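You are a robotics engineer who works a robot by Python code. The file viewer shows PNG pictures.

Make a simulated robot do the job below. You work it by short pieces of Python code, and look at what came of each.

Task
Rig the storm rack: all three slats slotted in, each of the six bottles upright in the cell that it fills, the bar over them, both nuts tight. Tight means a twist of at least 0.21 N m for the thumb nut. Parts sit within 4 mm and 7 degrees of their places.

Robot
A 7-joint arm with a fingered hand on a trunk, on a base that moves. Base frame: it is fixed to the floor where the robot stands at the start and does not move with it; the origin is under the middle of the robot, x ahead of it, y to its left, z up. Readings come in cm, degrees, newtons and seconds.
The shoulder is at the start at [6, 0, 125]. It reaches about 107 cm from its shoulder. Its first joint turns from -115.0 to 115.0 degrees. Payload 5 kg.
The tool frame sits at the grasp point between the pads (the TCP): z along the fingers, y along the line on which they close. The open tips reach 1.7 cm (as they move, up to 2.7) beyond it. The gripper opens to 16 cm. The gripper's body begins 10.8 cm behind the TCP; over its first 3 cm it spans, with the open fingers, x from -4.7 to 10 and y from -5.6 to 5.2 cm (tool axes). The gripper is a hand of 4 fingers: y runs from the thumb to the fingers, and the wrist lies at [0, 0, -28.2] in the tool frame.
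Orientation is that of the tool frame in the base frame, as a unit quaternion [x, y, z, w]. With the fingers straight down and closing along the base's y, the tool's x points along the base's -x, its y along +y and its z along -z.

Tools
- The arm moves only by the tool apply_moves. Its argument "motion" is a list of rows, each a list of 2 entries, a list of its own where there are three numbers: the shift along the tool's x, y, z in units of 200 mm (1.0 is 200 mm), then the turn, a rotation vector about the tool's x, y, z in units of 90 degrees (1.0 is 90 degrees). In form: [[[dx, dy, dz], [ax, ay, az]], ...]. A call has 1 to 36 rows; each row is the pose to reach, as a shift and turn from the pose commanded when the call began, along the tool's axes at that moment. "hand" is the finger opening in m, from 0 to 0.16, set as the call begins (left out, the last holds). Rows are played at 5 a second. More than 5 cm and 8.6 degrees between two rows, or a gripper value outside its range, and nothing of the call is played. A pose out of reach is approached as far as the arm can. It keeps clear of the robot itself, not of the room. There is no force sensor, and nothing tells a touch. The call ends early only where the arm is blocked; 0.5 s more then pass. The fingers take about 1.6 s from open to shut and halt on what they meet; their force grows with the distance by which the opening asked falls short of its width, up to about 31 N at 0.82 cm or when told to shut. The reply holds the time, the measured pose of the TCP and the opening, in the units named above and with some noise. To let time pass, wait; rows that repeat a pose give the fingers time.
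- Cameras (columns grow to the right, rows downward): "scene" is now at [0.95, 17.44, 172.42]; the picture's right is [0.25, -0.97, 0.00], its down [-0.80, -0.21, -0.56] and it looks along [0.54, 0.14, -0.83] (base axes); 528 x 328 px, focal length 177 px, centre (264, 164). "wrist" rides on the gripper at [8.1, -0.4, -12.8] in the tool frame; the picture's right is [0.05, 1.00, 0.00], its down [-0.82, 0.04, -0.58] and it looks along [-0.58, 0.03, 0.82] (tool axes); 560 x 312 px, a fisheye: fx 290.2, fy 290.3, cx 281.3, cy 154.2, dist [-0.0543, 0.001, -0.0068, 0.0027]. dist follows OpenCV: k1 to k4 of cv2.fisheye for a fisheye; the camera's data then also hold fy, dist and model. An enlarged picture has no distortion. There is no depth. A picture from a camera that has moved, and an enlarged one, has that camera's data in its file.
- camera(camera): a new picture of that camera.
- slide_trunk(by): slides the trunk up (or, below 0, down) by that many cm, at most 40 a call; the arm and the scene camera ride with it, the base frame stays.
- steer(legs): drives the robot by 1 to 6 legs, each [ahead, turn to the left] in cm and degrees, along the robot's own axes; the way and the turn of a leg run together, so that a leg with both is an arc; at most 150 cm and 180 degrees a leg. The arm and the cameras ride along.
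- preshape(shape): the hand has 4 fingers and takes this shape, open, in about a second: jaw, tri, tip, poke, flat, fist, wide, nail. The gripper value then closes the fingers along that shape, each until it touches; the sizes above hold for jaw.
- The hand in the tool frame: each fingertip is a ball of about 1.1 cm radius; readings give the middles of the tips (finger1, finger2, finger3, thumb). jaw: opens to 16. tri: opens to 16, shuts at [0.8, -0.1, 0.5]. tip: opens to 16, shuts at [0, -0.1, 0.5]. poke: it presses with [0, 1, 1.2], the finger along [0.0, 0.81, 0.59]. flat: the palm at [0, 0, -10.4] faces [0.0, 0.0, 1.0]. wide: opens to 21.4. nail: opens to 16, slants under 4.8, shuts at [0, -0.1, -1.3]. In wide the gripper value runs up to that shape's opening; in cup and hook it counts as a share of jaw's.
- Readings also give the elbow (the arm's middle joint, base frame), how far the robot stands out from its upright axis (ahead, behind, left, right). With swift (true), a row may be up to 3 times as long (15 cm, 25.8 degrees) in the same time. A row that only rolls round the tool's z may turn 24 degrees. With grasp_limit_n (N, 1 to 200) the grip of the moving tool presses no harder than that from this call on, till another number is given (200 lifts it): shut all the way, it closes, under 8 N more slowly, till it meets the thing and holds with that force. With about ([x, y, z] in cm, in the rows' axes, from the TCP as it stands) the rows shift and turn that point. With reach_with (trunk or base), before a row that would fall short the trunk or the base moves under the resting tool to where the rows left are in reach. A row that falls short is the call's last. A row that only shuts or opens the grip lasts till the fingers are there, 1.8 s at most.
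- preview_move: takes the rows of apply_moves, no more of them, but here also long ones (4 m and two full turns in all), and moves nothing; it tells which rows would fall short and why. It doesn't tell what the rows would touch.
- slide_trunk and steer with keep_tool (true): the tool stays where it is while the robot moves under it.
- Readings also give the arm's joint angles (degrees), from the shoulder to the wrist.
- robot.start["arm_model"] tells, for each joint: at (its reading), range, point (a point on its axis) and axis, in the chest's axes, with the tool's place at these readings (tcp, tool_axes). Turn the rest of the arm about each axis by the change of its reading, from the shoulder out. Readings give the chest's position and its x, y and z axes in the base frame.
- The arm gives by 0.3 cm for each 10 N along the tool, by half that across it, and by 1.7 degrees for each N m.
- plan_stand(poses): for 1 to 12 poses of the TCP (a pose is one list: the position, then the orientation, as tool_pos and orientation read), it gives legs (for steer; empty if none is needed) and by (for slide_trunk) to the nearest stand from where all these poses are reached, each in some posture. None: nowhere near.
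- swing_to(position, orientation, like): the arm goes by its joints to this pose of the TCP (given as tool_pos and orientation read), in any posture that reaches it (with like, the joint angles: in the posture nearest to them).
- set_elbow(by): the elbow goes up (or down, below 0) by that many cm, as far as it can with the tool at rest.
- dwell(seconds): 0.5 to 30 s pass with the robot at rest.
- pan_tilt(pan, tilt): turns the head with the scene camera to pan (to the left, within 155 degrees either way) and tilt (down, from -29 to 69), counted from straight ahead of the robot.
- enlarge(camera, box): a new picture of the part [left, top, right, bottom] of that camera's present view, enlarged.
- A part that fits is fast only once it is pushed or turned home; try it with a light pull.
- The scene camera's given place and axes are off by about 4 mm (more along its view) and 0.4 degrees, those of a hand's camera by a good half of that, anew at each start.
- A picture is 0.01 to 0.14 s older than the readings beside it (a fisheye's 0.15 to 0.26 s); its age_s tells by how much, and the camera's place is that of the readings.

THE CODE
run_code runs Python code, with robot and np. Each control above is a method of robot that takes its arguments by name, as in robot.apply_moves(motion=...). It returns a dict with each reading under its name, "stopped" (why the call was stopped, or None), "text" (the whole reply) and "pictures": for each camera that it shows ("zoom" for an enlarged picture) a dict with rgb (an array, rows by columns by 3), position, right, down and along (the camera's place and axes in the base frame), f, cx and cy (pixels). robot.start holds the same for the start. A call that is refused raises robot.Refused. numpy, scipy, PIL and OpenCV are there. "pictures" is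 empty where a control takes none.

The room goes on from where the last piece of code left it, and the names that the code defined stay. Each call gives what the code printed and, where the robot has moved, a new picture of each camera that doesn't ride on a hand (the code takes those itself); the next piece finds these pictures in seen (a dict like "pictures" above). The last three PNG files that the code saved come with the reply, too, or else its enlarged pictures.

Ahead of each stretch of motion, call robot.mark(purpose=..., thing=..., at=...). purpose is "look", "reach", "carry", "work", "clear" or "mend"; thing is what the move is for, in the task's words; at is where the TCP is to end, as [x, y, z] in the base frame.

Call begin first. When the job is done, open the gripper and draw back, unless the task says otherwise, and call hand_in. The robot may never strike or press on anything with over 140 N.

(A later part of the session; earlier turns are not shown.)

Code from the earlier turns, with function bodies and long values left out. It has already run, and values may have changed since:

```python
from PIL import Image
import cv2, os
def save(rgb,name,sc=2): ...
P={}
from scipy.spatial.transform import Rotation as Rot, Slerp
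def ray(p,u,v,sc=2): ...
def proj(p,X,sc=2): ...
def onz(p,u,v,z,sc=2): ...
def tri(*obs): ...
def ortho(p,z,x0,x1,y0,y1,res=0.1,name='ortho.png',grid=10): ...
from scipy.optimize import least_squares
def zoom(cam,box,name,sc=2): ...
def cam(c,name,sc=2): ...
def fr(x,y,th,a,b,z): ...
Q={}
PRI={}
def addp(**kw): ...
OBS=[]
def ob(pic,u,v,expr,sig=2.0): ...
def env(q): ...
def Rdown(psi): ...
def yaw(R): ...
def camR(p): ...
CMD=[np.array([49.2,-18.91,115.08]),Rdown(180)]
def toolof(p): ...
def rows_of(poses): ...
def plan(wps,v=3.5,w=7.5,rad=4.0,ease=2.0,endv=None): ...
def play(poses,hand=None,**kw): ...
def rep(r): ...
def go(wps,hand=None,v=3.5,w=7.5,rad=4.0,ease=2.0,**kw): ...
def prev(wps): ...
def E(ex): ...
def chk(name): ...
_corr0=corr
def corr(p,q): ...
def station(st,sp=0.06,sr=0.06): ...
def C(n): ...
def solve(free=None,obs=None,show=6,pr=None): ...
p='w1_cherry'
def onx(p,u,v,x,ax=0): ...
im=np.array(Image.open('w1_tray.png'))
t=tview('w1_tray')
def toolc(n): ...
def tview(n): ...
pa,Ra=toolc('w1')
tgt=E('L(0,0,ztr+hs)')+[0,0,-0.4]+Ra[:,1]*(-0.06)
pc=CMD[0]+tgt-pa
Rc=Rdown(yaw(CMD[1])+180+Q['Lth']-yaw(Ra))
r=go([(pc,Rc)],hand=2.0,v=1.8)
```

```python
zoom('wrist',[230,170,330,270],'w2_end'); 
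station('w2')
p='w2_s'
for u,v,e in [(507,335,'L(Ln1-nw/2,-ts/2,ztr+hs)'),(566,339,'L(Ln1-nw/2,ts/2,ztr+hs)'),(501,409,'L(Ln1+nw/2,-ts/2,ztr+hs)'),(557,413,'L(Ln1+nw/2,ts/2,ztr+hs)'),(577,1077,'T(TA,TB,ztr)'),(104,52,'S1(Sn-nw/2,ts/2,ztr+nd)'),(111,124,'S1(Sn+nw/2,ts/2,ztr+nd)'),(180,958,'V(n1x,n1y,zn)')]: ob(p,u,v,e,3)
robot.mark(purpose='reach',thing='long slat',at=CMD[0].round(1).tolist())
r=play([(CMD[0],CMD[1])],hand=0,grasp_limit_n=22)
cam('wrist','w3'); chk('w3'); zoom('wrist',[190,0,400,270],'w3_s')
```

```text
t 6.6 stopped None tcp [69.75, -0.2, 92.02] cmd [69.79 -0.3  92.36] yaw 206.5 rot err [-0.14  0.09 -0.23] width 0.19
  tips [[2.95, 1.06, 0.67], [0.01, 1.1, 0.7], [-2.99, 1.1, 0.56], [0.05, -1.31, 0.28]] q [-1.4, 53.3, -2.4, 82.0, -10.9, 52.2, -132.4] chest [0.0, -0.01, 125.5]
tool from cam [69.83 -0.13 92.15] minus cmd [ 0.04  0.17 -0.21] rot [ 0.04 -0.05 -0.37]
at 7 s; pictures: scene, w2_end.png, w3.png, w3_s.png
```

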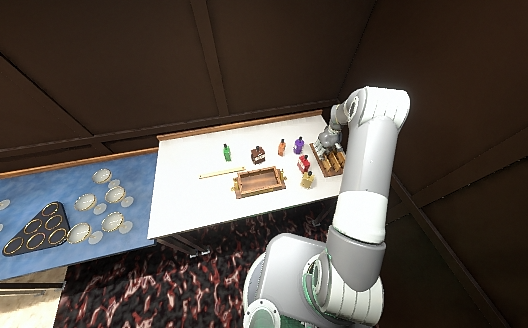

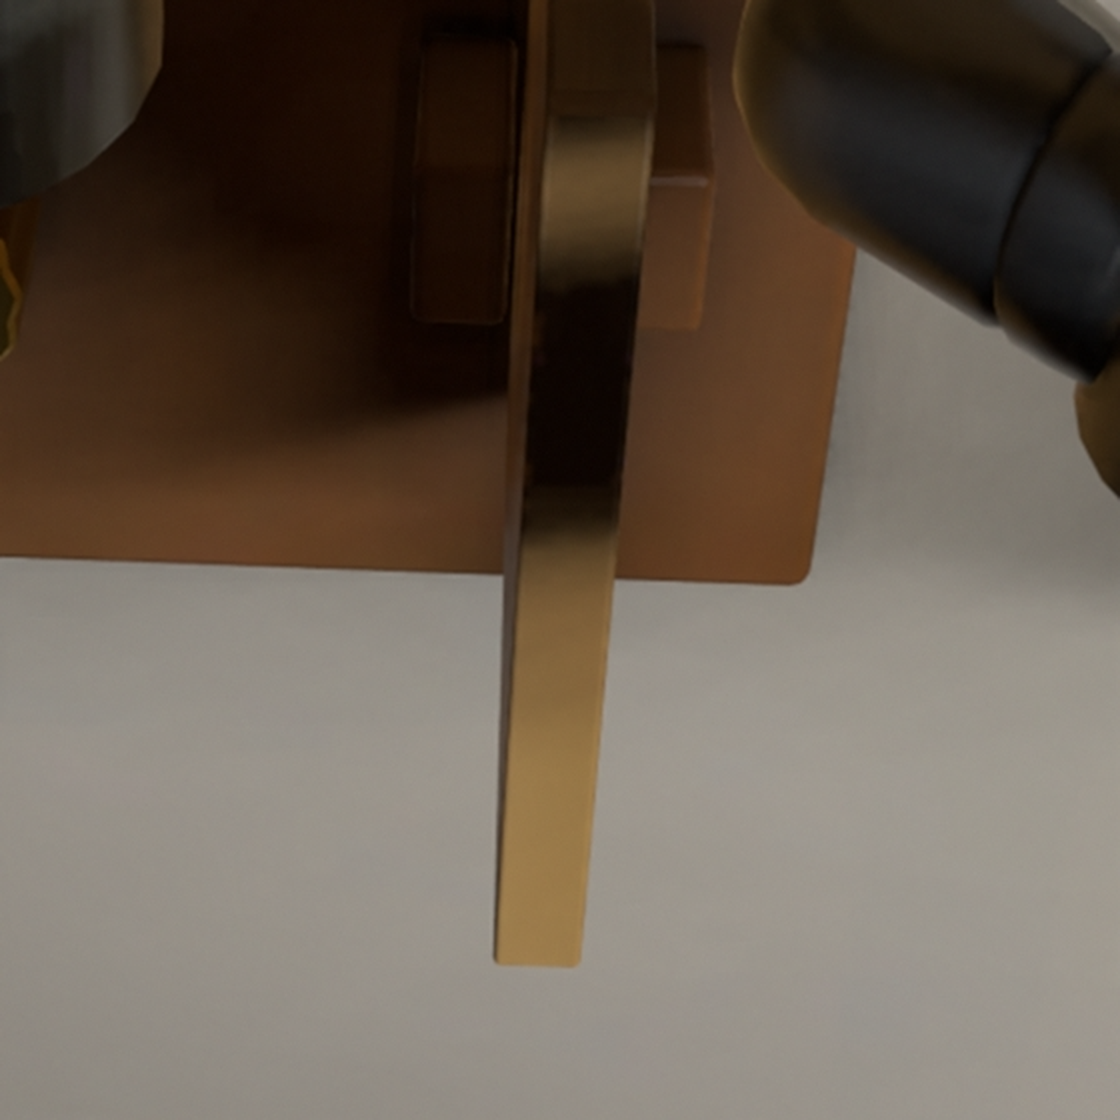

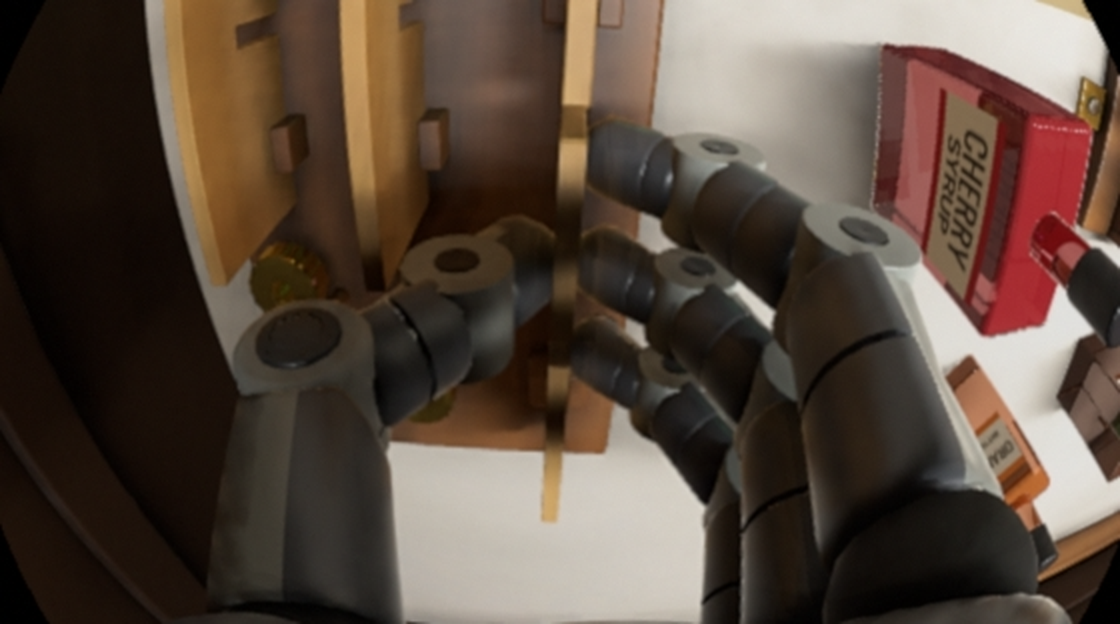

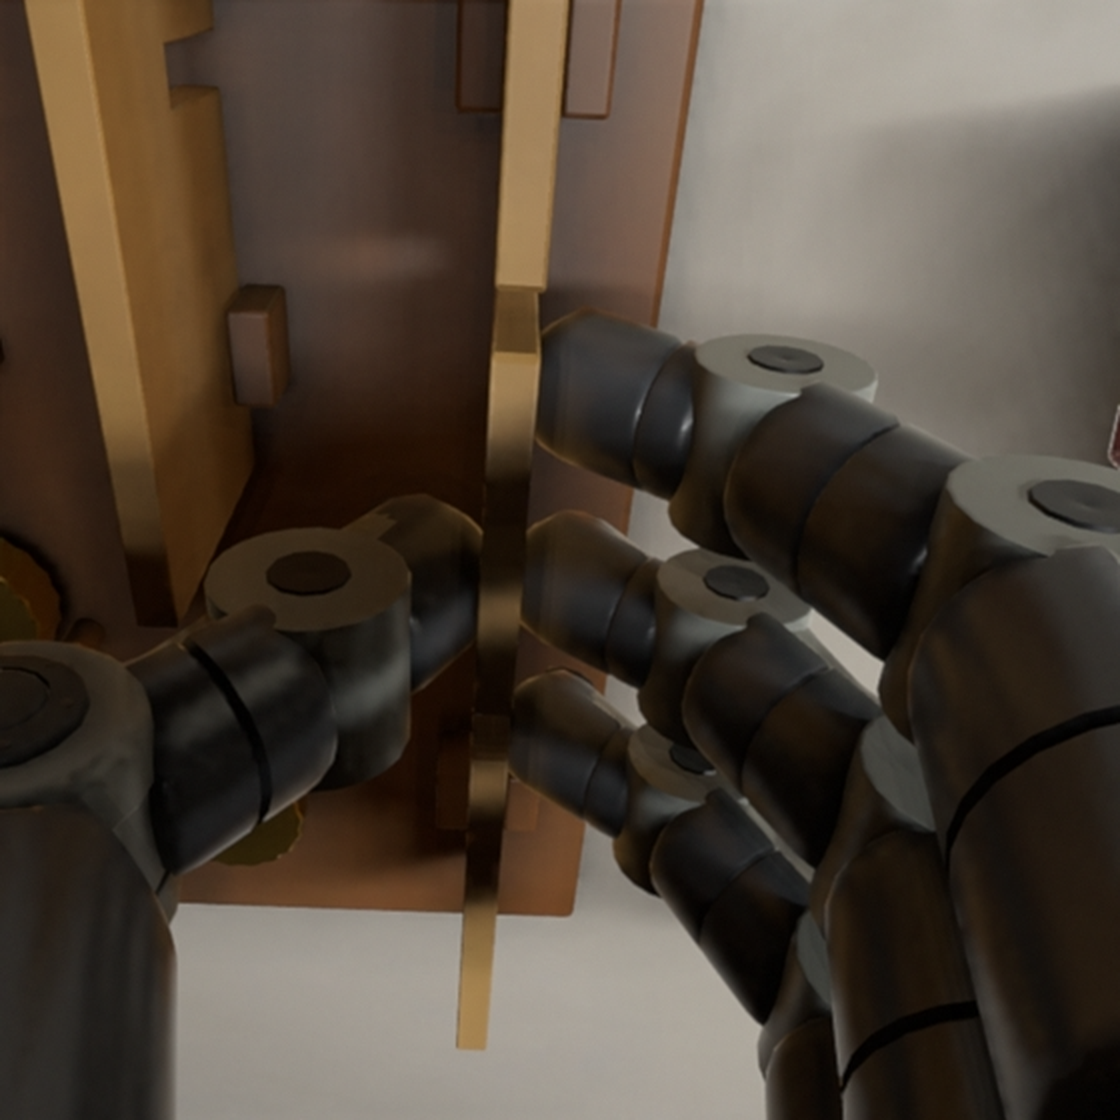

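```python
for u,v,e in [(494,966,'L(LL,-ts/2,ztr+hs)'),(581,968,'L(LL,ts/2,ztr+hs)'),(807,586,'T(TA,TB,ztr)'),(547,116,'L(Ln2+nw/2,-ts/2,ztr+hs)'),(653,119,'L(Ln2+nw/2,ts/2,ztr+hs)')]: ob('w2_end',u,v,e,5)
solve(show=3)
p0=CMD[0].copy(); R0=CMD[1].copy(); Rr=Rdown(Q['rth']+90)
t=E('R(sa,0,0)')
robot.mark(purpose='carry',thing='long slat',at=[round(t[0],1),round(t[1],1),92.2])
wps=[(p0+[0,0,3],R0),(np.r_[p0[:2],108],R0),(np.r_[t[:2],108.5],Rr),(np.r_[t[:2],98.6],Rr)]
ps=plan(wps,v=[1.5,3.5,4,2.2],w=8,rad=[0,5,4.5])
for p,R in ps: print(p,round(yaw(R),1))
r=play(ps)
cam('wrist','w4'); chk('w4'); zoom('wrist',[130,0,430,300],'w4_s')
```

```text
wtx=0.00±0.15, wrx=0.18±0.11, wty=0.04±0.15, wry=-0.27±0.13, wtz=0.05±0.16, wrz=0.00±0.14, stx=-0.02±0.24, srx=0.31±0.15, sty=-0.12±0.25, sry=0.02±0.14, stz=-0.00±0.24, srz=-0.28±0.15, zt=85.99±0.22, rx=44.70±0.15, ry=31.34±0.16, rth=27.86±0.19, A0=6.30±0.03, B0=13.46±0.05, zb=87.00±0.21, B1=10.71±0.05, zw=91.06±0.20, Ai=5.10±0.04, Bi=9.38±0.05, ap=-1.02±0.05, Bp=11.94±0.06, zs=95.87±0.20, zp=98.38±0.20, Bs=14.75±0.07, zsc=86.57±0.22, sa=-1.06±0.06, sb1=4.53±0.04, sb2=-1.79±0.04, sw=0.77±0.05, tx=72.04±0.19, ty=-4.44±0.17, tth=26.32±0.19, TA=12.42±0.05, TB=7.46±0.04, ztr=87.15±0.21, hs=5.57±0.06, ts=0.58±0.02, La=0.08±0.05, Lb=4.98±0.04, LL=9.89±0.04, Lth=26.40±0.18, Ln1=-4.59±0.05, Ln2=1.82±0.04, S1a=-5.42±0.05, S1b=-0.04±0.04, SL=5.55±0.02, S2a=-5.41±0.06, S2b=-5.08±0.04, S1th=26.44±0.24, S2th=26.38±0.28, n1x=79.31±0.27, n1y=-1.47±0.18, n2x=77.12±0.23, n2y=-7.85±0.19, zn=88.64±0.28, Sn=-1.10±0.04, nw=0.72±0.02, nd=2.81±0.10, zc=98.33±0.19, chx=60.49±0.15, chy=9.99±0.16, vax=50.71±0.15, vay=6.77±0.14, cox=60.05±0.19, coy=36.29±0.21
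rms 0.7206329616358569
w0_rack2 (445, 1093) R(A0,-B0,zb) [-3.14  2.37]
w2_end (547, 116) L(Ln2+nw/2,-ts/2,ztr+hs) [ 0.61 -8.43]
s0_tray (461, 589) T(-TA,TB,ztr) [ 4.02 -0.73]
[69.79 -0.3  92.66] 206.3
[69.79 -0.3  93.56] 206.3
[69.79 -0.3  94.99] 206.3
[69.79 -0.3  97.99] 206.3
[ 69.79  -0.3  101.49] 206.3
[ 69.63  -0.11 104.97] 206.3
[ 68.44   1.32 107.41] 203.0
[ 66.48   3.66 108.06] 195.0
[ 64.12   6.48 108.11] 187.0
[ 61.77   9.3  108.15] 179.0
[ 59.41  12.12 108.2 ] 171.0
[ 57.06  14.94 108.24] 163.0
[ 54.7   17.76 108.29] 155.0
[ 52.35  20.58 108.34] 147.0
[ 49.99  23.39 108.38] 139.0
[ 47.64  26.21 108.43] 131.0
[ 45.45  28.84 108.21] 123.0
[ 44.18  30.35 106.75] 117.9
[ 43.78  30.83 104.65] 117.9
[ 43.77  30.84 102.46] 117.9
[ 43.77  30.84 100.36] 117.9
[43.77 30.84 99.04] 117.9
[43.77 30.84 98.6 ] 117.9
t 11.6 stopped None tcp [43.88, 30.87, 98.33] cmd [43.77 30.84 98.6 ] yaw 118.0 rot err [-0.04  0.16 -0.13] width 0.2
  tips [[2.95, 1.06, 0.67], [0.01, 1.1, 0.7], [-2.99, 1.1, 0.56], [0.05, -1.31, 0.28]] q [-52.1, 31.7, -15.5, 114.6, 3.7, 41.2, -11.6] chest [0.11, 0.08, 125.43]
tool from cam [43.95 30.93 98.24] minus cmd [ 0.18  0.08 -0.36] rot [ 0.03  0.19 -0.26]
at 12 s; pictures: scene, w4.png, w4_s.png
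```

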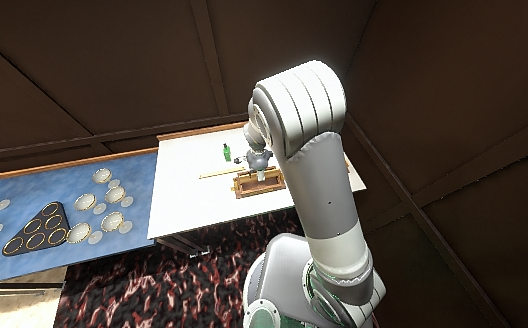

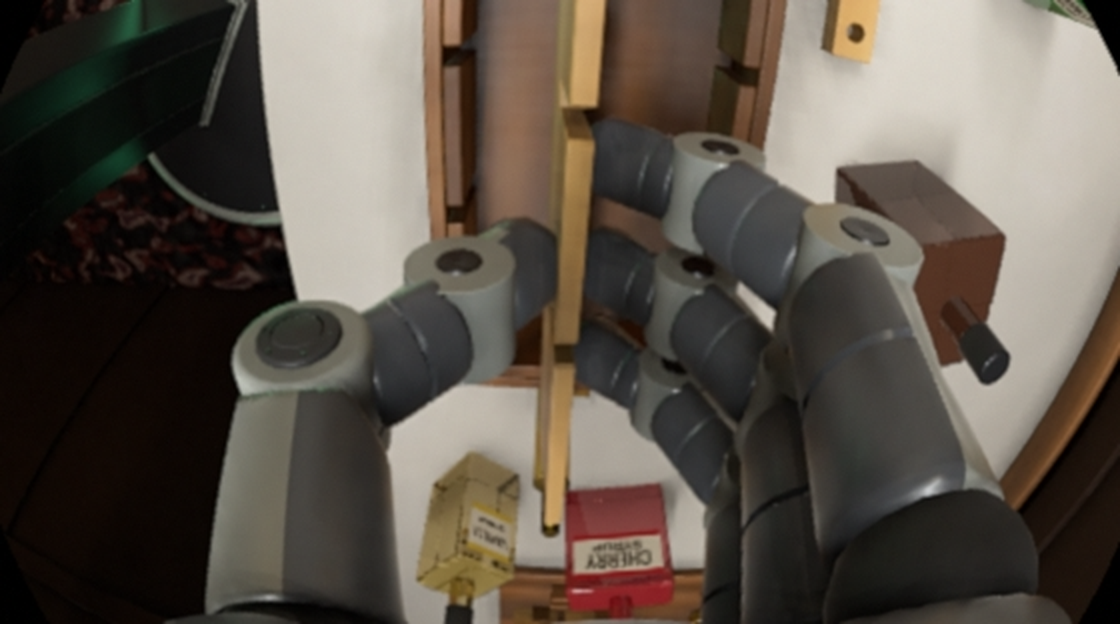

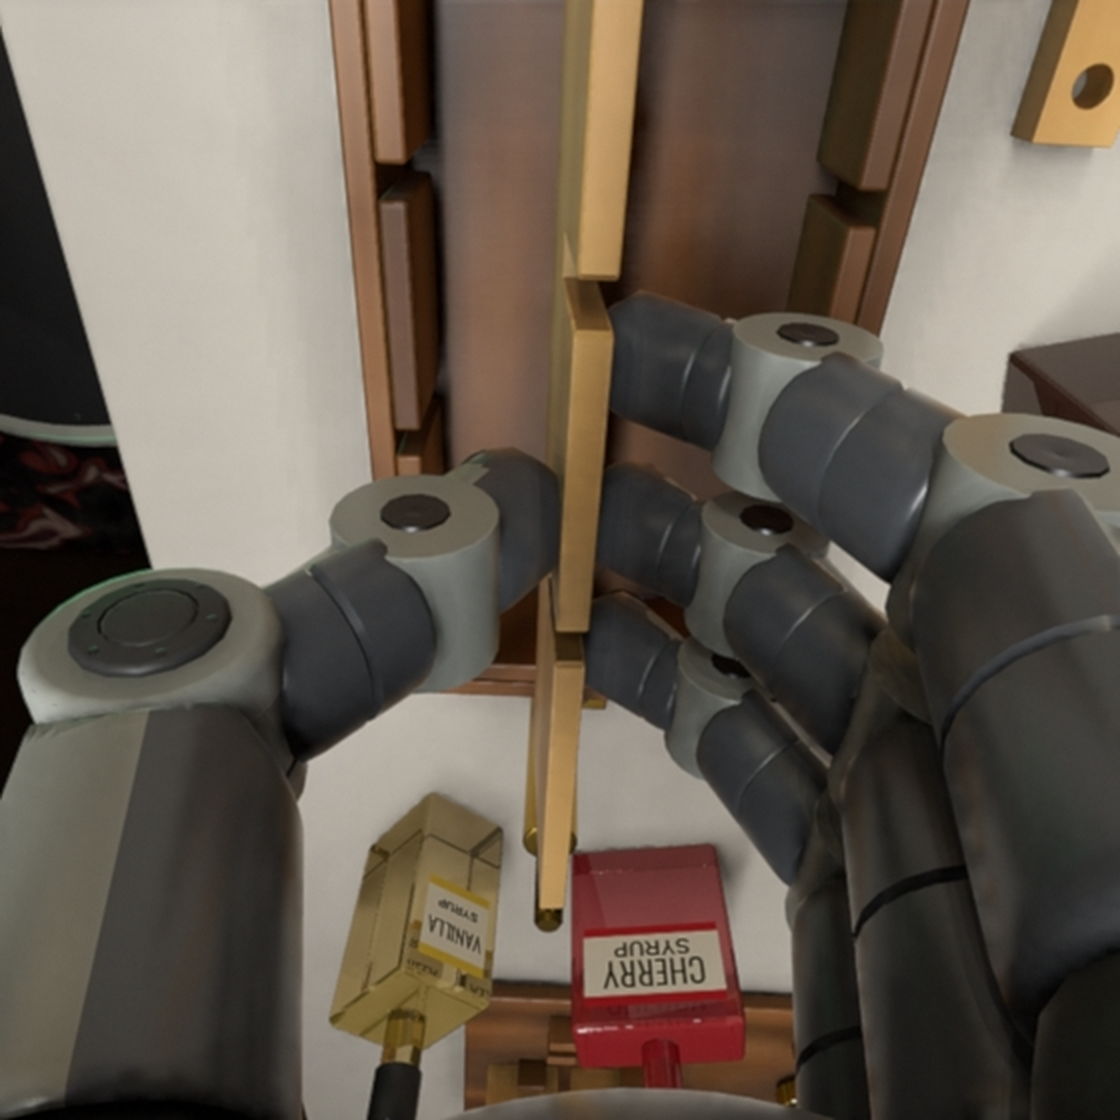

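```python
zoom('wrist',[205,0,315,110],'w4_a'); zoom('wrist',[225,160,335,270],'w4_b'); zoom('wrist',[345,0,445,100],'w4_c')
```

```text
at 12 s; pictures: w4_a.png, w4_b.png, w4_c.png
```

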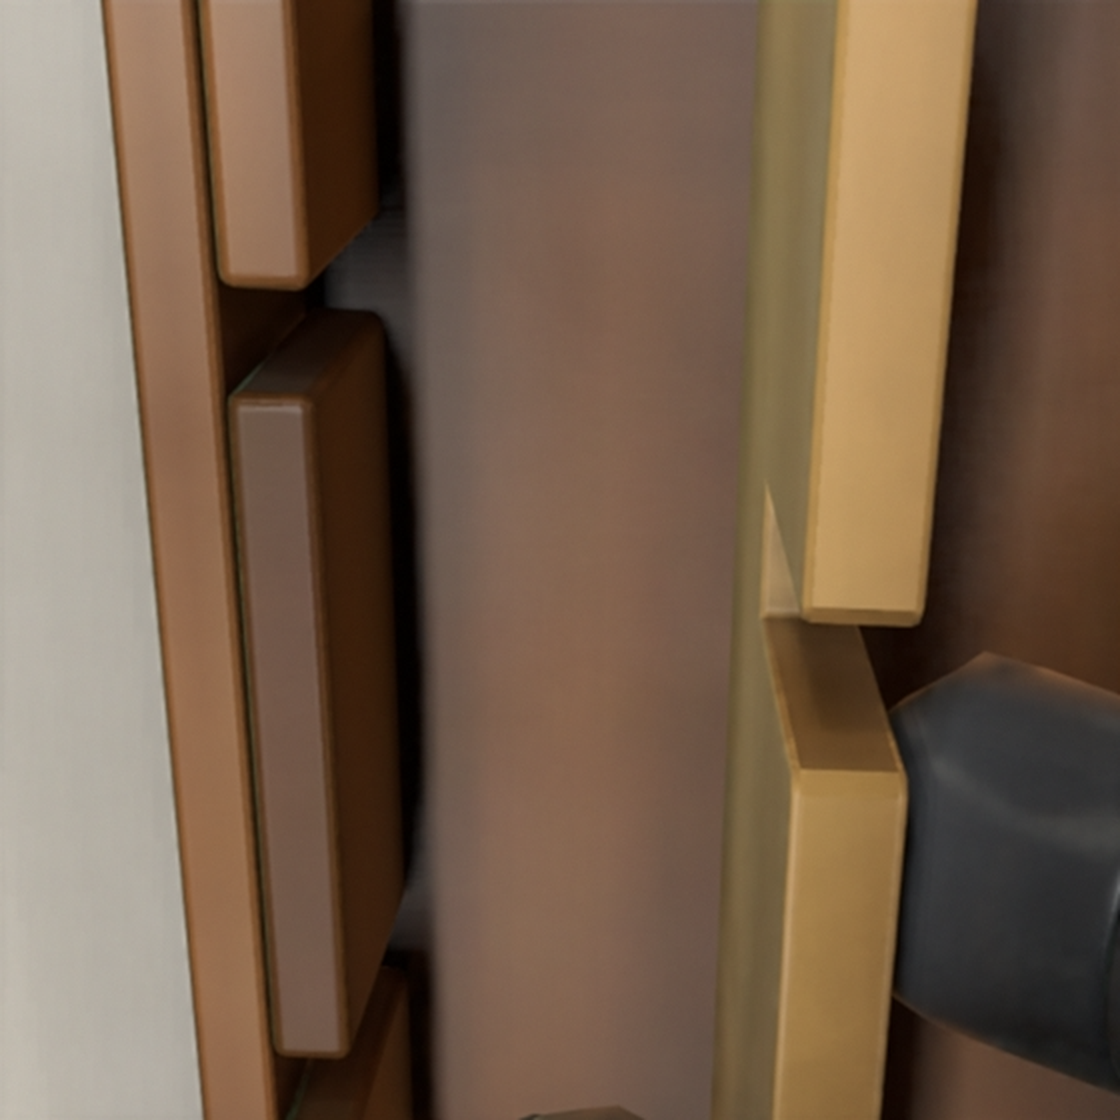

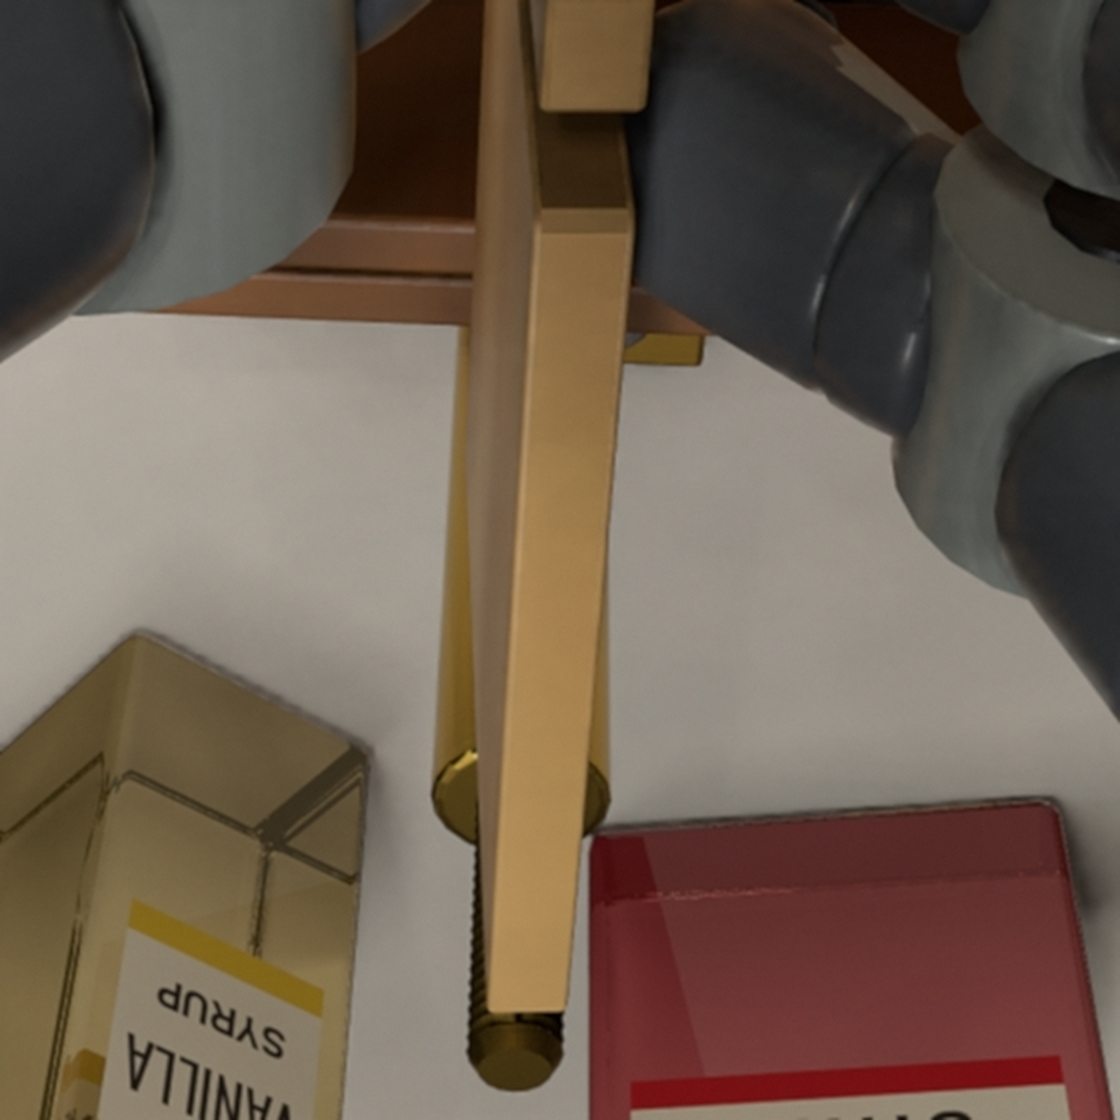

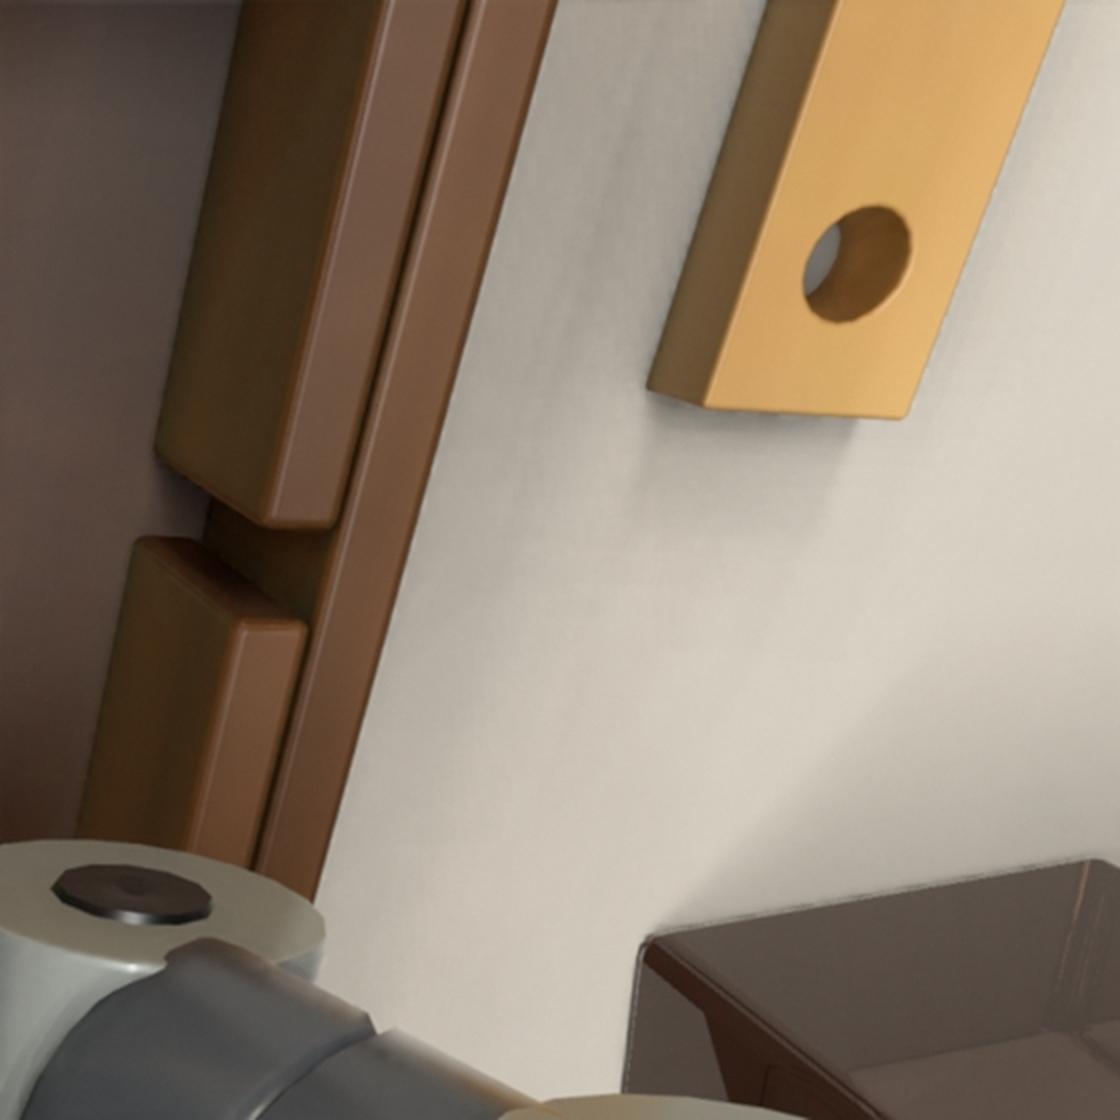

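```python
zoom('scene',[222,150,298,202],'s4_rack'); zoom('wrist',[410,70,520,200],'w4_cof'); zoom('wrist',[200,215,345,312],'w4_bot')
print(P['s4_rack']['position'],P['s4_rack']['along'].tolist())
```

```text
[  0.98  17.49 172.34] [0.5404, 0.1385, -0.8299]
at 12 s; pictures: s4_rack.png, w4_cof.png, w4_bot.png
```

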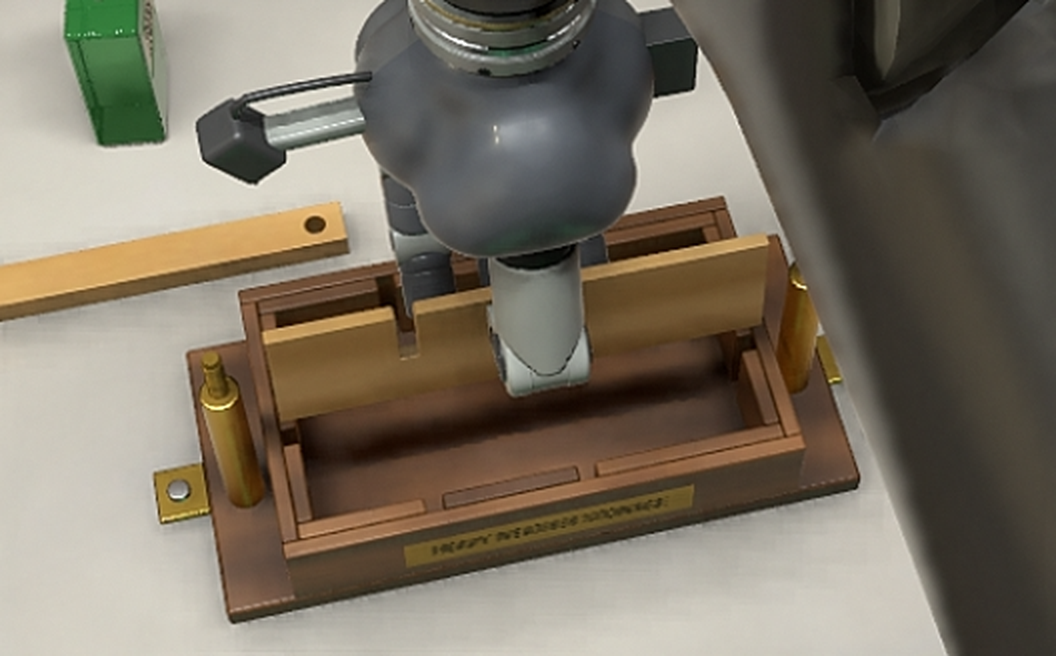

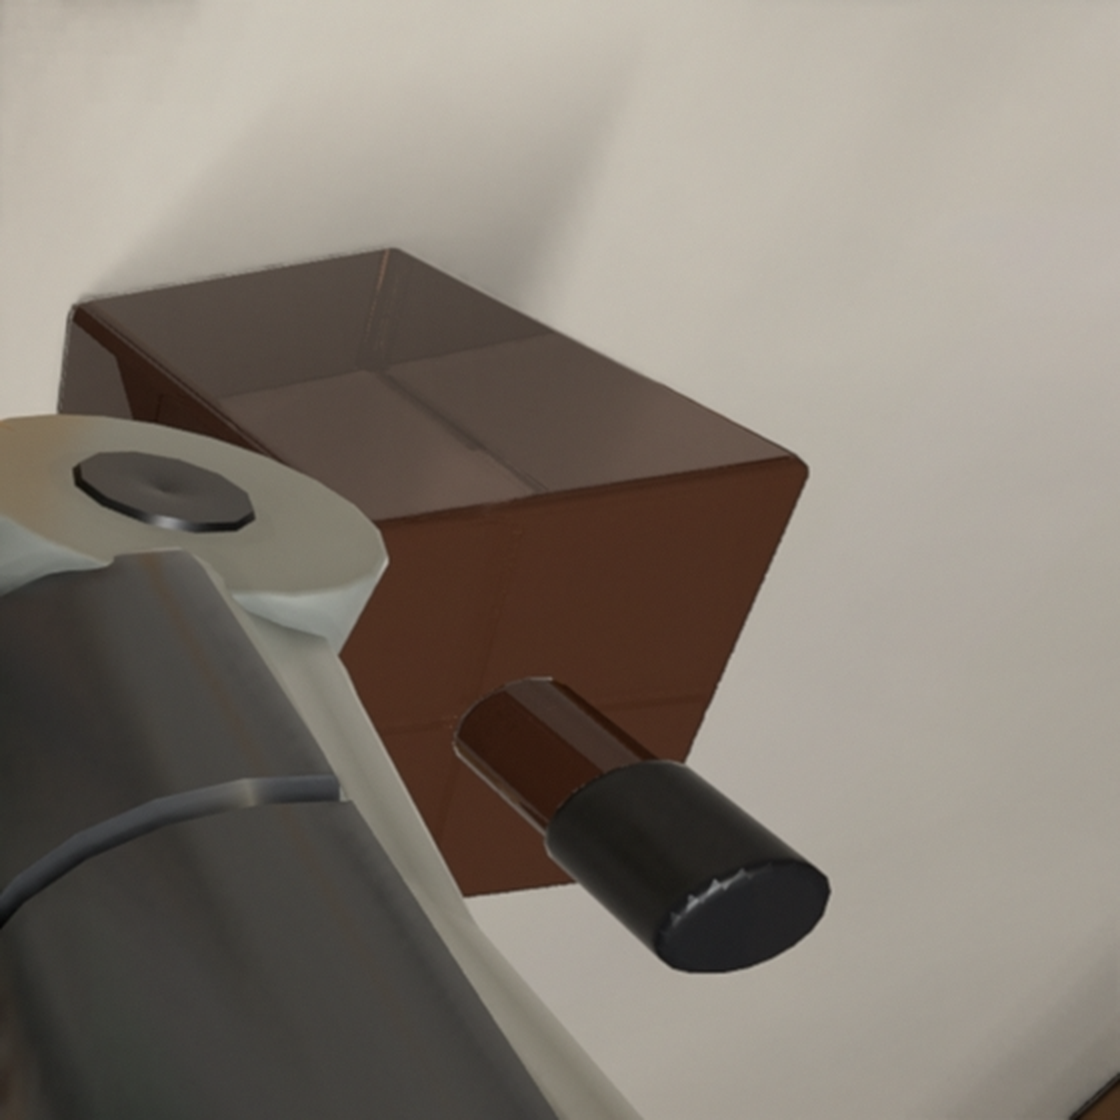

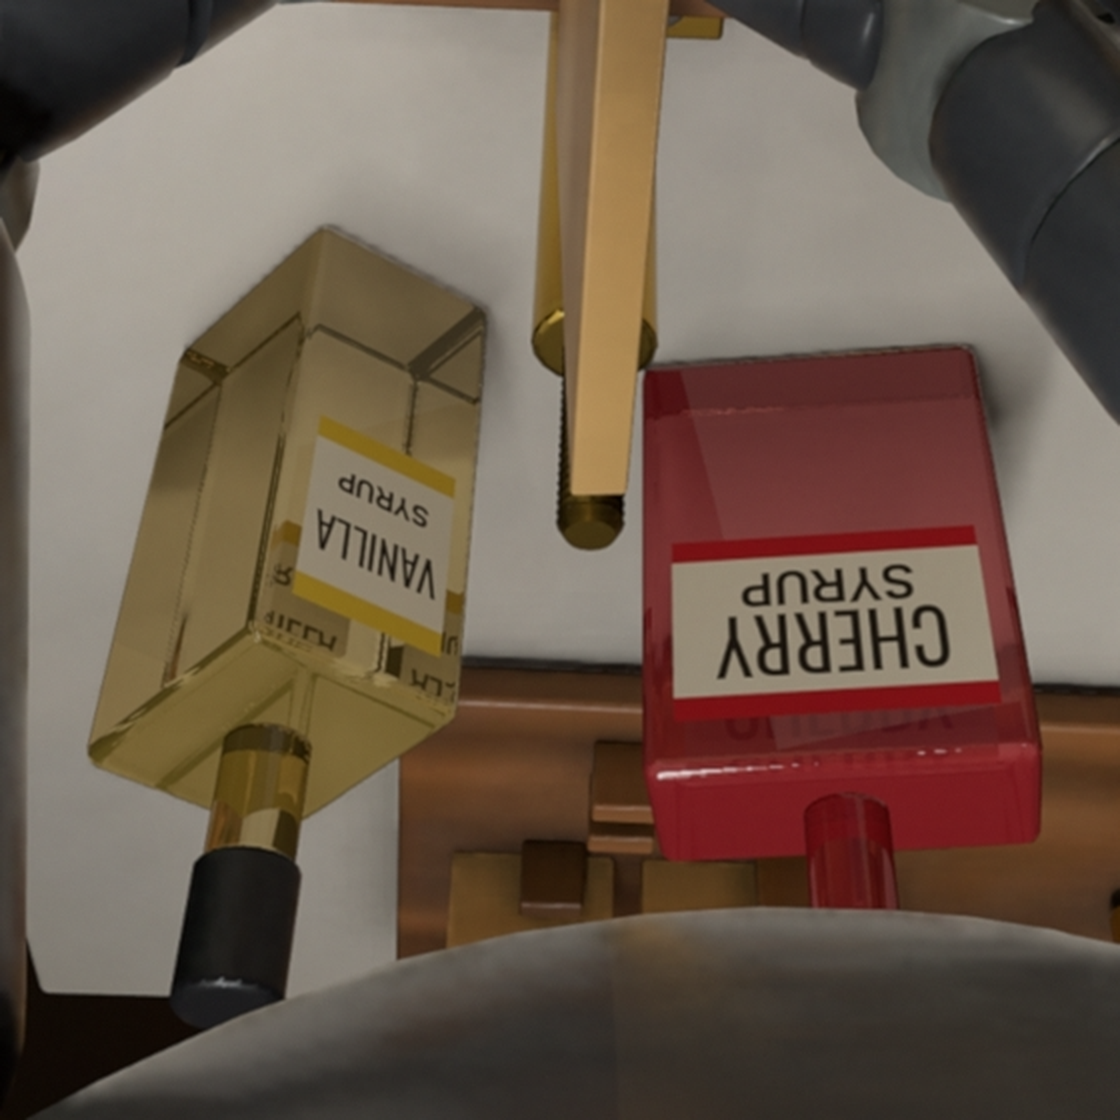

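```python
def obl(pic,u,v,e1,e2,sig=2.0): ex='(%s,%s)'%(e1,e2); OBS.append((pic,u,v,compile(ex,ex,'eval'),sig,ex,'line'))
_env0=env
BODIES=[]
def env(q):
    e=_env0(q)
    for n in BODIES:
        def mk(n):
            Rm=Rot.from_euler('ZYX',[q[n+'th'],q[n+'pi'],q[n+'ro']],degrees=True).as_matrix(); c=np.array([q[n+'x'],q[n+'y'],q[n+'z']])
            return lambda a,b,z: c+Rm@np.array([a,b,z])
        e[n]=mk(n)
    return e
def body(n,c,th,stilt=8,sz=2):
    if n not in BODIES: BODIES.append(n)
    addp(**{n+'x':(c[0],2),n+'y':(c[1],2),n+'z':(c[2],sz),n+'th':(th,15),n+'pi':(0,stilt),n+'ro':(0,stilt)})
def bpose(n): return np.array([Q[n+'x'],Q[n+'y'],Q[n+'z']]),Rot.from_euler('ZYX',[Q[n+'th'],Q[n+'pi'],Q[n+'ro']],degrees=True).as_matrix()
def solve(free=None,obs=None,show=6,pr=None):
    keys=list(free or Q); obs=obs or OBS
    pics=sorted({o[0] for o in obs}); gp={p:[o for o in obs if o[0]==p and len(o)==6] for p in pics}; gl={p:[o for o in obs if o[0]==p and len(o)==7] for p in pics}
    obs=[o for p in pics for o in gp[p]+gl[p]]
    A=lambda g:(np.array([o[1:3] for o in g],float),np.array([o[4] for o in g],float)[:,None])
    Ap={p:A(gp[p]) for p in pics}; Al={p:A(gl[p]) for p in pics}
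    p0=np.array([PRI[k][0] for k in keys]); p1=np.array([PRI[k][1] for k in keys])
    def res(x):
        q=dict(Q); q.update(zip(keys,x)); e=env(q); r=[]
        for p in pics:
            c=corr(P[p],q)
            if gp[p]:
                X=np.array([eval(o[3],e) for o in gp[p]]); r.append(((proj(c,X)-Ap[p][0])/Ap[p][1]).ravel())
            if gl[p]:
                X=proj(c,np.array([eval(o[3],e) for o in gl[p]])); d=X[:,1]-X[:,0]; d/=np.linalg.norm(d,axis=1)[:,None]; w=Al[p][0]-X[:,0]
                s=(d[:,0]*w[:,1]-d[:,1]*w[:,0])/Al[p][1][:,0]; r.append(np.stack([s,0*s],1).ravel())
        r.append((x-p0)/p1); return np.concatenate(r)
    s=least_squares(res,[Q[k] for k in keys],loss='soft_l1',f_scale=1.5,x_scale='jac',max_nfev=30,ftol=1e-5)
    Q.update(zip(keys,s.x)); cov=np.linalg.inv(s.jac.T@s.jac); sd=np.sqrt(np.diag(cov))
    print(', '.join('%s=%.2f±%.2f'%(k,Q[k],d) for k,d in zip(keys,sd) if ('_' not in k if pr is None else any(k.startswith(z) for z in pr))))
    r=res(s.x)[:2*len(obs)].reshape(-1,2); n=np.linalg.norm(r,axis=1); print('rms',np.sqrt((n**2).mean()))
    for i in np.argsort(-n)[:show]: print(obs[i][0],obs[i][1:3],obs[i][5],r[i]*obs[i][4])
station('w4'); station('s4',0.05,0.04)
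body('H4',[43.9,30.9,98.9],Q['rth']-90)
addp(lt=(0.6,0.2),bx=52,by=43,zbar=87.2)
p='w4_a'
for u,v,e in [(803,622,'H4(Ln1-nw/2,-ts/2,0)'),(924,624,'H4(Ln1-nw/2,ts/2,0)'),(794,785,'H4(Ln1+nw/2,-ts/2,0)'),(907,787,'H4(Ln1+nw/2,ts/2,0)'),(765,483,'H4(Ln1-nw/2,-ts/2,-nd)'),(762,617,'H4(Ln1+nw/2,-ts/2,-nd)'),
 (305,287,'R(-Ai,sb1+sw/2,zw)'),(219,285,'R(-Ai-lt,sb1+sw/2,zw)'),(313,399,'R(-Ai,sb1-sw/2,zw)'),(229,398,'R(-Ai-lt,sb1-sw/2,zw)'),(348,1058,'R(-Ai,sb2+sw/2,zw)'),(275,1056,'R(-Ai-lt,sb2+sw/2,zw)'),(383,315,'R(-Ai,sb1-sw/2,zb)')]: ob(p,u,v,e,4)
for u,v in [(757,5),(738,500),(714,1100)]: obl(p,u,v,'H4(-LL,-ts/2,-hs)','H4(LL,-ts/2,-hs)',3)
obl(p,836,5,'H4(-LL,-ts/2,0)','H4(LL,-ts/2,0)',3); obl(p,977,5,'H4(-LL,ts/2,0)','H4(LL,ts/2,0)',3)
for u,v in [(102,5),(203,1115)]: obl(p,u,v,'R(-A0,B1,zw)','R(-A0,-B1,zw)',3)
p='w4_b'
for u,v,e in [(540,110,'H4(Ln2-nw/2,-ts/2,0)'),(646,111,'H4(Ln2-nw/2,ts/2,0)'),(536,222,'H4(Ln2+nw/2,-ts/2,0)'),(635,222,'H4(Ln2+nw/2,ts/2,0)'),(487,1012,'H4(LL,-ts/2,0)'),(565,1013,'H4(LL,ts/2,0)'),(515,1062,'R(ap,-Bp,zp)'),(521,797,'R(ap,-Bp,zs)')]: ob(p,u,v,e,4)
for u,v in [(484,5),(473,280)]: obl(p,u,v,'H4(-LL,-ts/2,-hs)','H4(LL,-ts/2,-hs)',3)
obl(p,478,830,'H4(LL,-ts/2,0)','H4(LL,-ts/2,-hs)',3)
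for u,v in [(170,313),(460,325),(700,334)]: obl(p,u,v,'R(-A0,-B1,zw)','R(A0,-B1,zw)',3)
obl(p,400,219,'R(-Ai,-Bi,zw)','R(Ai,-Bi,zw)',3); obl(p,400,273,'R(-Ai,-Bi-lt,zw)','R(Ai,-Bi-lt,zw)',3)
p='w4_c'
for u,v,e in [(267,526,'R(Ai,sb1+sw/2,zw)'),(337,528,'R(Ai+lt,sb1+sw/2,zw)'),(237,620,'R(Ai,sb1-sw/2,zw)'),(309,623,'R(Ai+lt,sb1-sw/2,zw)'),(137,538,'R(Ai,sb1-sw/2,zb)'),(153,456,'R(Ai,sb1+sw/2,zb)'),(858,264,'V(bx,by,zbar)')]: ob(p,u,v,e,4)
for u,v in [(557,5),(316,895)]: obl(p,u,v,'R(A0,B1,zw)','R(A0,-B1,zw)',3)
ob('s0_rack',293,180,'V(bx,by,zbar)',2); ob('s4_rack',315,224,'V(bx,by,zbar)',2); ob('w0_coffee',855,302,'V(bx,by,zbar)',4); ob('w4_cof',745,920,'V(cox,coy,zc)',5)
p='s4_rack'
for u,v,e in [(264,340,'H4(-LL,-ts/2,0)'),(281,420,'H4(-LL,-ts/2,-hs)'),(769,244,'H4(LL,-ts/2,0)'),(761,323,'H4(LL,-ts/2,-hs)'),(230,613,'R(-A0,B0,zb)'),(860,477,'R(-A0,-B0,zb)'),(186,352,'R(A0,B0,zb)'),(285,558,'R(-A0,B1,zw)'),(804,446,'R(-A0,-B1,zw)'),(239,291,'R(A0,B1,zw)'),(724,196,'R(A0,-B1,zw)'),(211,358,'R(ap,Bp,zp)'),(179,488,'R(0,Bs,zsc)'),(299,443,'R(sa-sw/2,Bi,zw)'),(296,427,'R(sa+sw/2,Bi,zw)'),(741,351,'R(sa-sw/2,-Bi,zw)')]: ob(p,u,v,e,2.2)
import time; t0=time.time(); solve(); print(time.time()-t0)
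def inR(X):
    c,s=np.cos(np.radians(Q['rth'])),np.sin(np.radians(Q['rth'])); d=np.asarray(X)-[Q['rx'],Q['ry'],0]; return np.array([d[0]*c+d[1]*s,-d[0]*s+d[1]*c,d[2]])
for e in('H4(-LL,0,0)','H4(LL,0,0)','H4(-LL,0,-hs)','H4(LL,0,-hs)'): print(e,inR(E(e)))
print({k:round(Q[k],2) for k in Q if '_' in k})
```

```text
wtx=-0.15±0.09, wrx=0.13±0.09, wty=0.06±0.12, wry=-0.35±0.10, wtz=0.07±0.14, wrz=0.02±0.11, stx=0.01±0.22, srx=0.34±0.13, sty=-0.12±0.23, sry=0.07±0.12, stz=-0.01±0.22, srz=-0.25±0.12, zt=85.88±0.20, rx=44.84±0.08, ry=31.28±0.08, rth=27.83±0.14, A0=6.34±0.02, B0=13.47±0.04, zb=86.91±0.19, B1=10.71±0.03, zw=90.96±0.18, Ai=5.03±0.02, Bi=9.38±0.03, ap=-1.05±0.03, Bp=11.92±0.04, zs=95.73±0.18, zp=98.29±0.18, Bs=14.76±0.06, zsc=86.46±0.20, sa=-1.06±0.04, sb1=4.51±0.03, sb2=-1.82±0.03, sw=0.79±0.02, tx=72.19±0.10, ty=-4.60±0.09, tth=26.27±0.17, TA=12.45±0.04, TB=7.47±0.04, ztr=87.09±0.19, hs=5.58±0.05, ts=0.59±0.01, La=0.07±0.05, Lb=5.00±0.03, LL=9.92±0.03, Lth=26.34±0.15, Ln1=-4.56±0.04, Ln2=1.78±0.03, S1a=-5.44±0.05, S1b=-0.03±0.04, SL=5.56±0.02, S2a=-5.44±0.05, S2b=-5.08±0.04, S1th=26.38±0.22, S2th=26.31±0.25, n1x=79.48±0.21, n1y=-1.62±0.10, n2x=77.26±0.16, n2y=-8.02±0.11, zn=88.60±0.27, Sn=-1.10±0.03, nw=0.77±0.01, nd=2.85±0.07, zc=98.27±0.18, chx=60.62±0.08, chy=9.88±0.09, vax=50.82±0.09, vay=6.66±0.09, cox=60.15±0.09, coy=36.16±0.08, H4x=44.00±0.08, H4y=30.72±0.09, H4z=99.11±0.18, H4th=-62.27±0.15, H4pi=0.20±0.25, H4ro=-3.84±0.17, lt=0.64±0.02, bx=51.73±0.09, by=42.75±0.09, zbar=87.16±0.21
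rms 0.8050202932923134
w2_end (547, 116) L(Ln2+nw/2,-ts/2,ztr+hs) [  0.07 -14.21]
w2_end (653, 119) L(Ln2+nw/2,ts/2,ztr+hs) [  3.16 -12.45]
w0_rack2 (445, 1093) R(A0,-B0,zb) [-3.08  2.92]
w4_b (540, 110) H4(Ln2-nw/2,-ts/2,0) [0.32 7.27]
w4_b (646, 111) H4(Ln2-nw/2,ts/2,0) [-2.22  6.57]
s0_tray (461, 589) T(-TA,TB,ztr) [ 4.26 -0.77]
5.457244873046875
H4(-LL,0,0) [-0.99  9.82 99.15]
H4(LL,0,0) [ -1.02 -10.03  99.08]
H4(-LL,0,-hs) [-1.36  9.84 93.58]
H4(LL,0,-hs) [ -1.4  -10.01  93.51]
{'w0_dx': np.float64(0.0), 'w0_ex': np.float64(-0.02), 'w0_dy': np.float64(0.0), 'w0_ey': np.float64(-0.0), 'w0_dz': np.float64(-0.01), 'w0_ez': np.float64(0.04), 'w1_dx': np.float64(-0.0), 'w1_ex': np.float64(-0.02), 'w1_dy': np.float64(-0.02), 'w1_ey': np.float64(0.04), 'w1_dz': np.float64(0.01), 'w1_ez': np.float64(-0.04), 'w2_dx': np.float64(0.02), 'w2_ex': np.float64(0.01), 'w2_dy': np.float64(0.02), 'w2_ey': np.float64(-0.01), 'w2_dz': np.float64(-0.04), 'w2_ez': np.float64(0.0), 'w4_dx': np.float64(-0.02), 'w4_ex': np.float64(-0.01), 'w4_dy': np.float64(-0.01), 'w4_ey': np.float64(-0.0), 'w4_dz': np.float64(0.03), 'w4_ez': np.float64(-0.01), 's4_dx': np.float64(-0.0), 's4_ex': np.float64(0.01), 's4_dy': np.float64(-0.0), 's4_ey': np.float64(0.01), 's4_dz': np.float64(0.0), 's4_ez': np.float64(-0.0)}
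at 12 s; pictures: none, as the robot has not moved
```

```python
def Rz(th): return Rot.from_euler('z',th,degrees=True).as_matrix()
def hold(bn,pic):
    """pose of a held body in the tool frame"""
    pb,Rb=bpose(bn); pt,Rt=toolc(pic); return Rt.T@(pb-pt),Rt.T@Rb
def toolfor(H,pb,Rb):
    Rt=Rb@H[1].T; return np.asarray(pb)-Rt@H[0],Rt
def cmdfor(T,pic):
    """command that brings the tool to T, allowing for the offset seen at pic"""
    pt,Rt=toolc(pic); return CMD[0]+T[0]-pt, T[1]@Rt.T@CMD[1]
def held(H,pic):
    pt,Rt=toolc(pic); return pt+Rt@H[0],Rt@H[1]
HL=hold('H4','w4'); print(HL)
des=E('R(sa,0,zw+0.5+hs)'); T=toolfor(HL,des,Rz(Q['rth']-90)); c=cmdfor(T,'w4'); print(c[0]-CMD[0])
r=go([c],v=1.0,w=2.0)
cam('wrist','w5'); chk('w5')
pb,Rb=held(HL,'w5')
for a,z in((-1,0),(1,0),(-1,-1),(1,-1)): print(inR(pb+Rb@[a*Q['LL'],0,z*Q['hs']]))
def lines(pic,segs,name,col=(0,255,255),im=None):
    if im is None: im=np.array(Image.fromarray(P[pic]['rgb']).resize((P[pic]['rgb'].shape[1]*2,P[pic]['rgb'].shape[0]*2),Image.LANCZOS))
    c=C(pic)
    for a,b in segs:
        X=np.linspace(a,b,12); X=X[(X-c['position'])@c['along']>0.5]
        if len(X)>1: cv2.polylines(im,[((proj(c,X)-0.5)*8).round().astype(np.int32)],False,col,1,cv2.LINE_AA,3)
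    if name: Image.fromarray(im).save(name)
    return im
def rect(f,a0,a1,b0,b1,z): v=[f(a0,b0,z),f(a1,b0,z),f(a1,b1,z),f(a0,b1,z)]; return [(v[i],v[(i+1)%4]) for i in range(4)]
def racksegs():
    R=env(Q)['R']; q=Q; z=q['zw']; h=q['sw']/2; S=rect(R,-q['A0'],q['A0'],-q['B1'],q['B1'],z)
    for s in(1,-1):
        for b0,b1 in((-q['Bi']-q['lt'],q['sb2']-h),(q['sb2']+h,q['sb1']-h),(q['sb1']+h,q['Bi']+q['lt'])): S+=rect(R,s*q['Ai'],s*(q['Ai']+q['lt']),b0,b1,z)
        for a0,a1 in((-q['Ai'],q['sa']-h),(q['sa']+h,q['Ai'])): S+=rect(R,a0,a1,s*q['Bi'],s*(q['Bi']+q['lt']),z)
    return S
def boxsegs(pb,Rb,ha,hb,z0,z1):
    f=lambda a,b,z: pb+Rb@[a,b,z]
    return rect(f,-ha,ha,-hb,hb,z0)+rect(f,-ha,ha,-hb,hb,z1)+[(f(a,b,z0),f(a,b,z1)) for a in(-ha,ha) for b in(-hb,hb)]
for n,box in(('w5_a',[195,0,315,120]),('w5_b',[225,160,335,270])):
    zoom('wrist',box,n); lines(n,boxsegs(pb,Rb,Q['LL'],Q['ts']/2,0,-Q['hs']),n+'.png',(255,0,0),lines(n,racksegs(),None))
zoom('scene',[222,150,298,202],'s5_rack')
```

```text
(array([-0.21, -0.03, -0.83]), array([[-1.  , -0.01, -0.  ],
       [-0.01,  1.  ,  0.07],
       [ 0.  ,  0.07, -1.  ]]))
[-0.05  0.09 -2.07]
t 13.0 stopped None tcp [43.81, 30.89, 96.23] cmd [43.72 30.94 96.53] yaw 118.0 rot err [-0.09 -0.1  -0.03] width 0.2
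  tips [[2.95, 1.06, 0.67], [0.01, 1.1, 0.7], [-2.99, 1.1, 0.56], [0.05, -1.31, 0.28]] q [-52.9, 32.3, -15.0, 118.1, 6.8, 31.9, -8.8] chest [0.09, 0.06, 125.43]
tool from cam [43.71 31.09 96.4 ] minus cmd [-0.02  0.16 -0.14] rot [ 0.02 -0.07 -0.13]
[-1.16 10.09 97.19]
[-1.2  -9.76 97.27]
[-1.16 10.06 91.6 ]
[-1.2  -9.78 91.69]
at 13 s; pictures: scene, w5_a.png, w5_b.png, s5_rack.png
```

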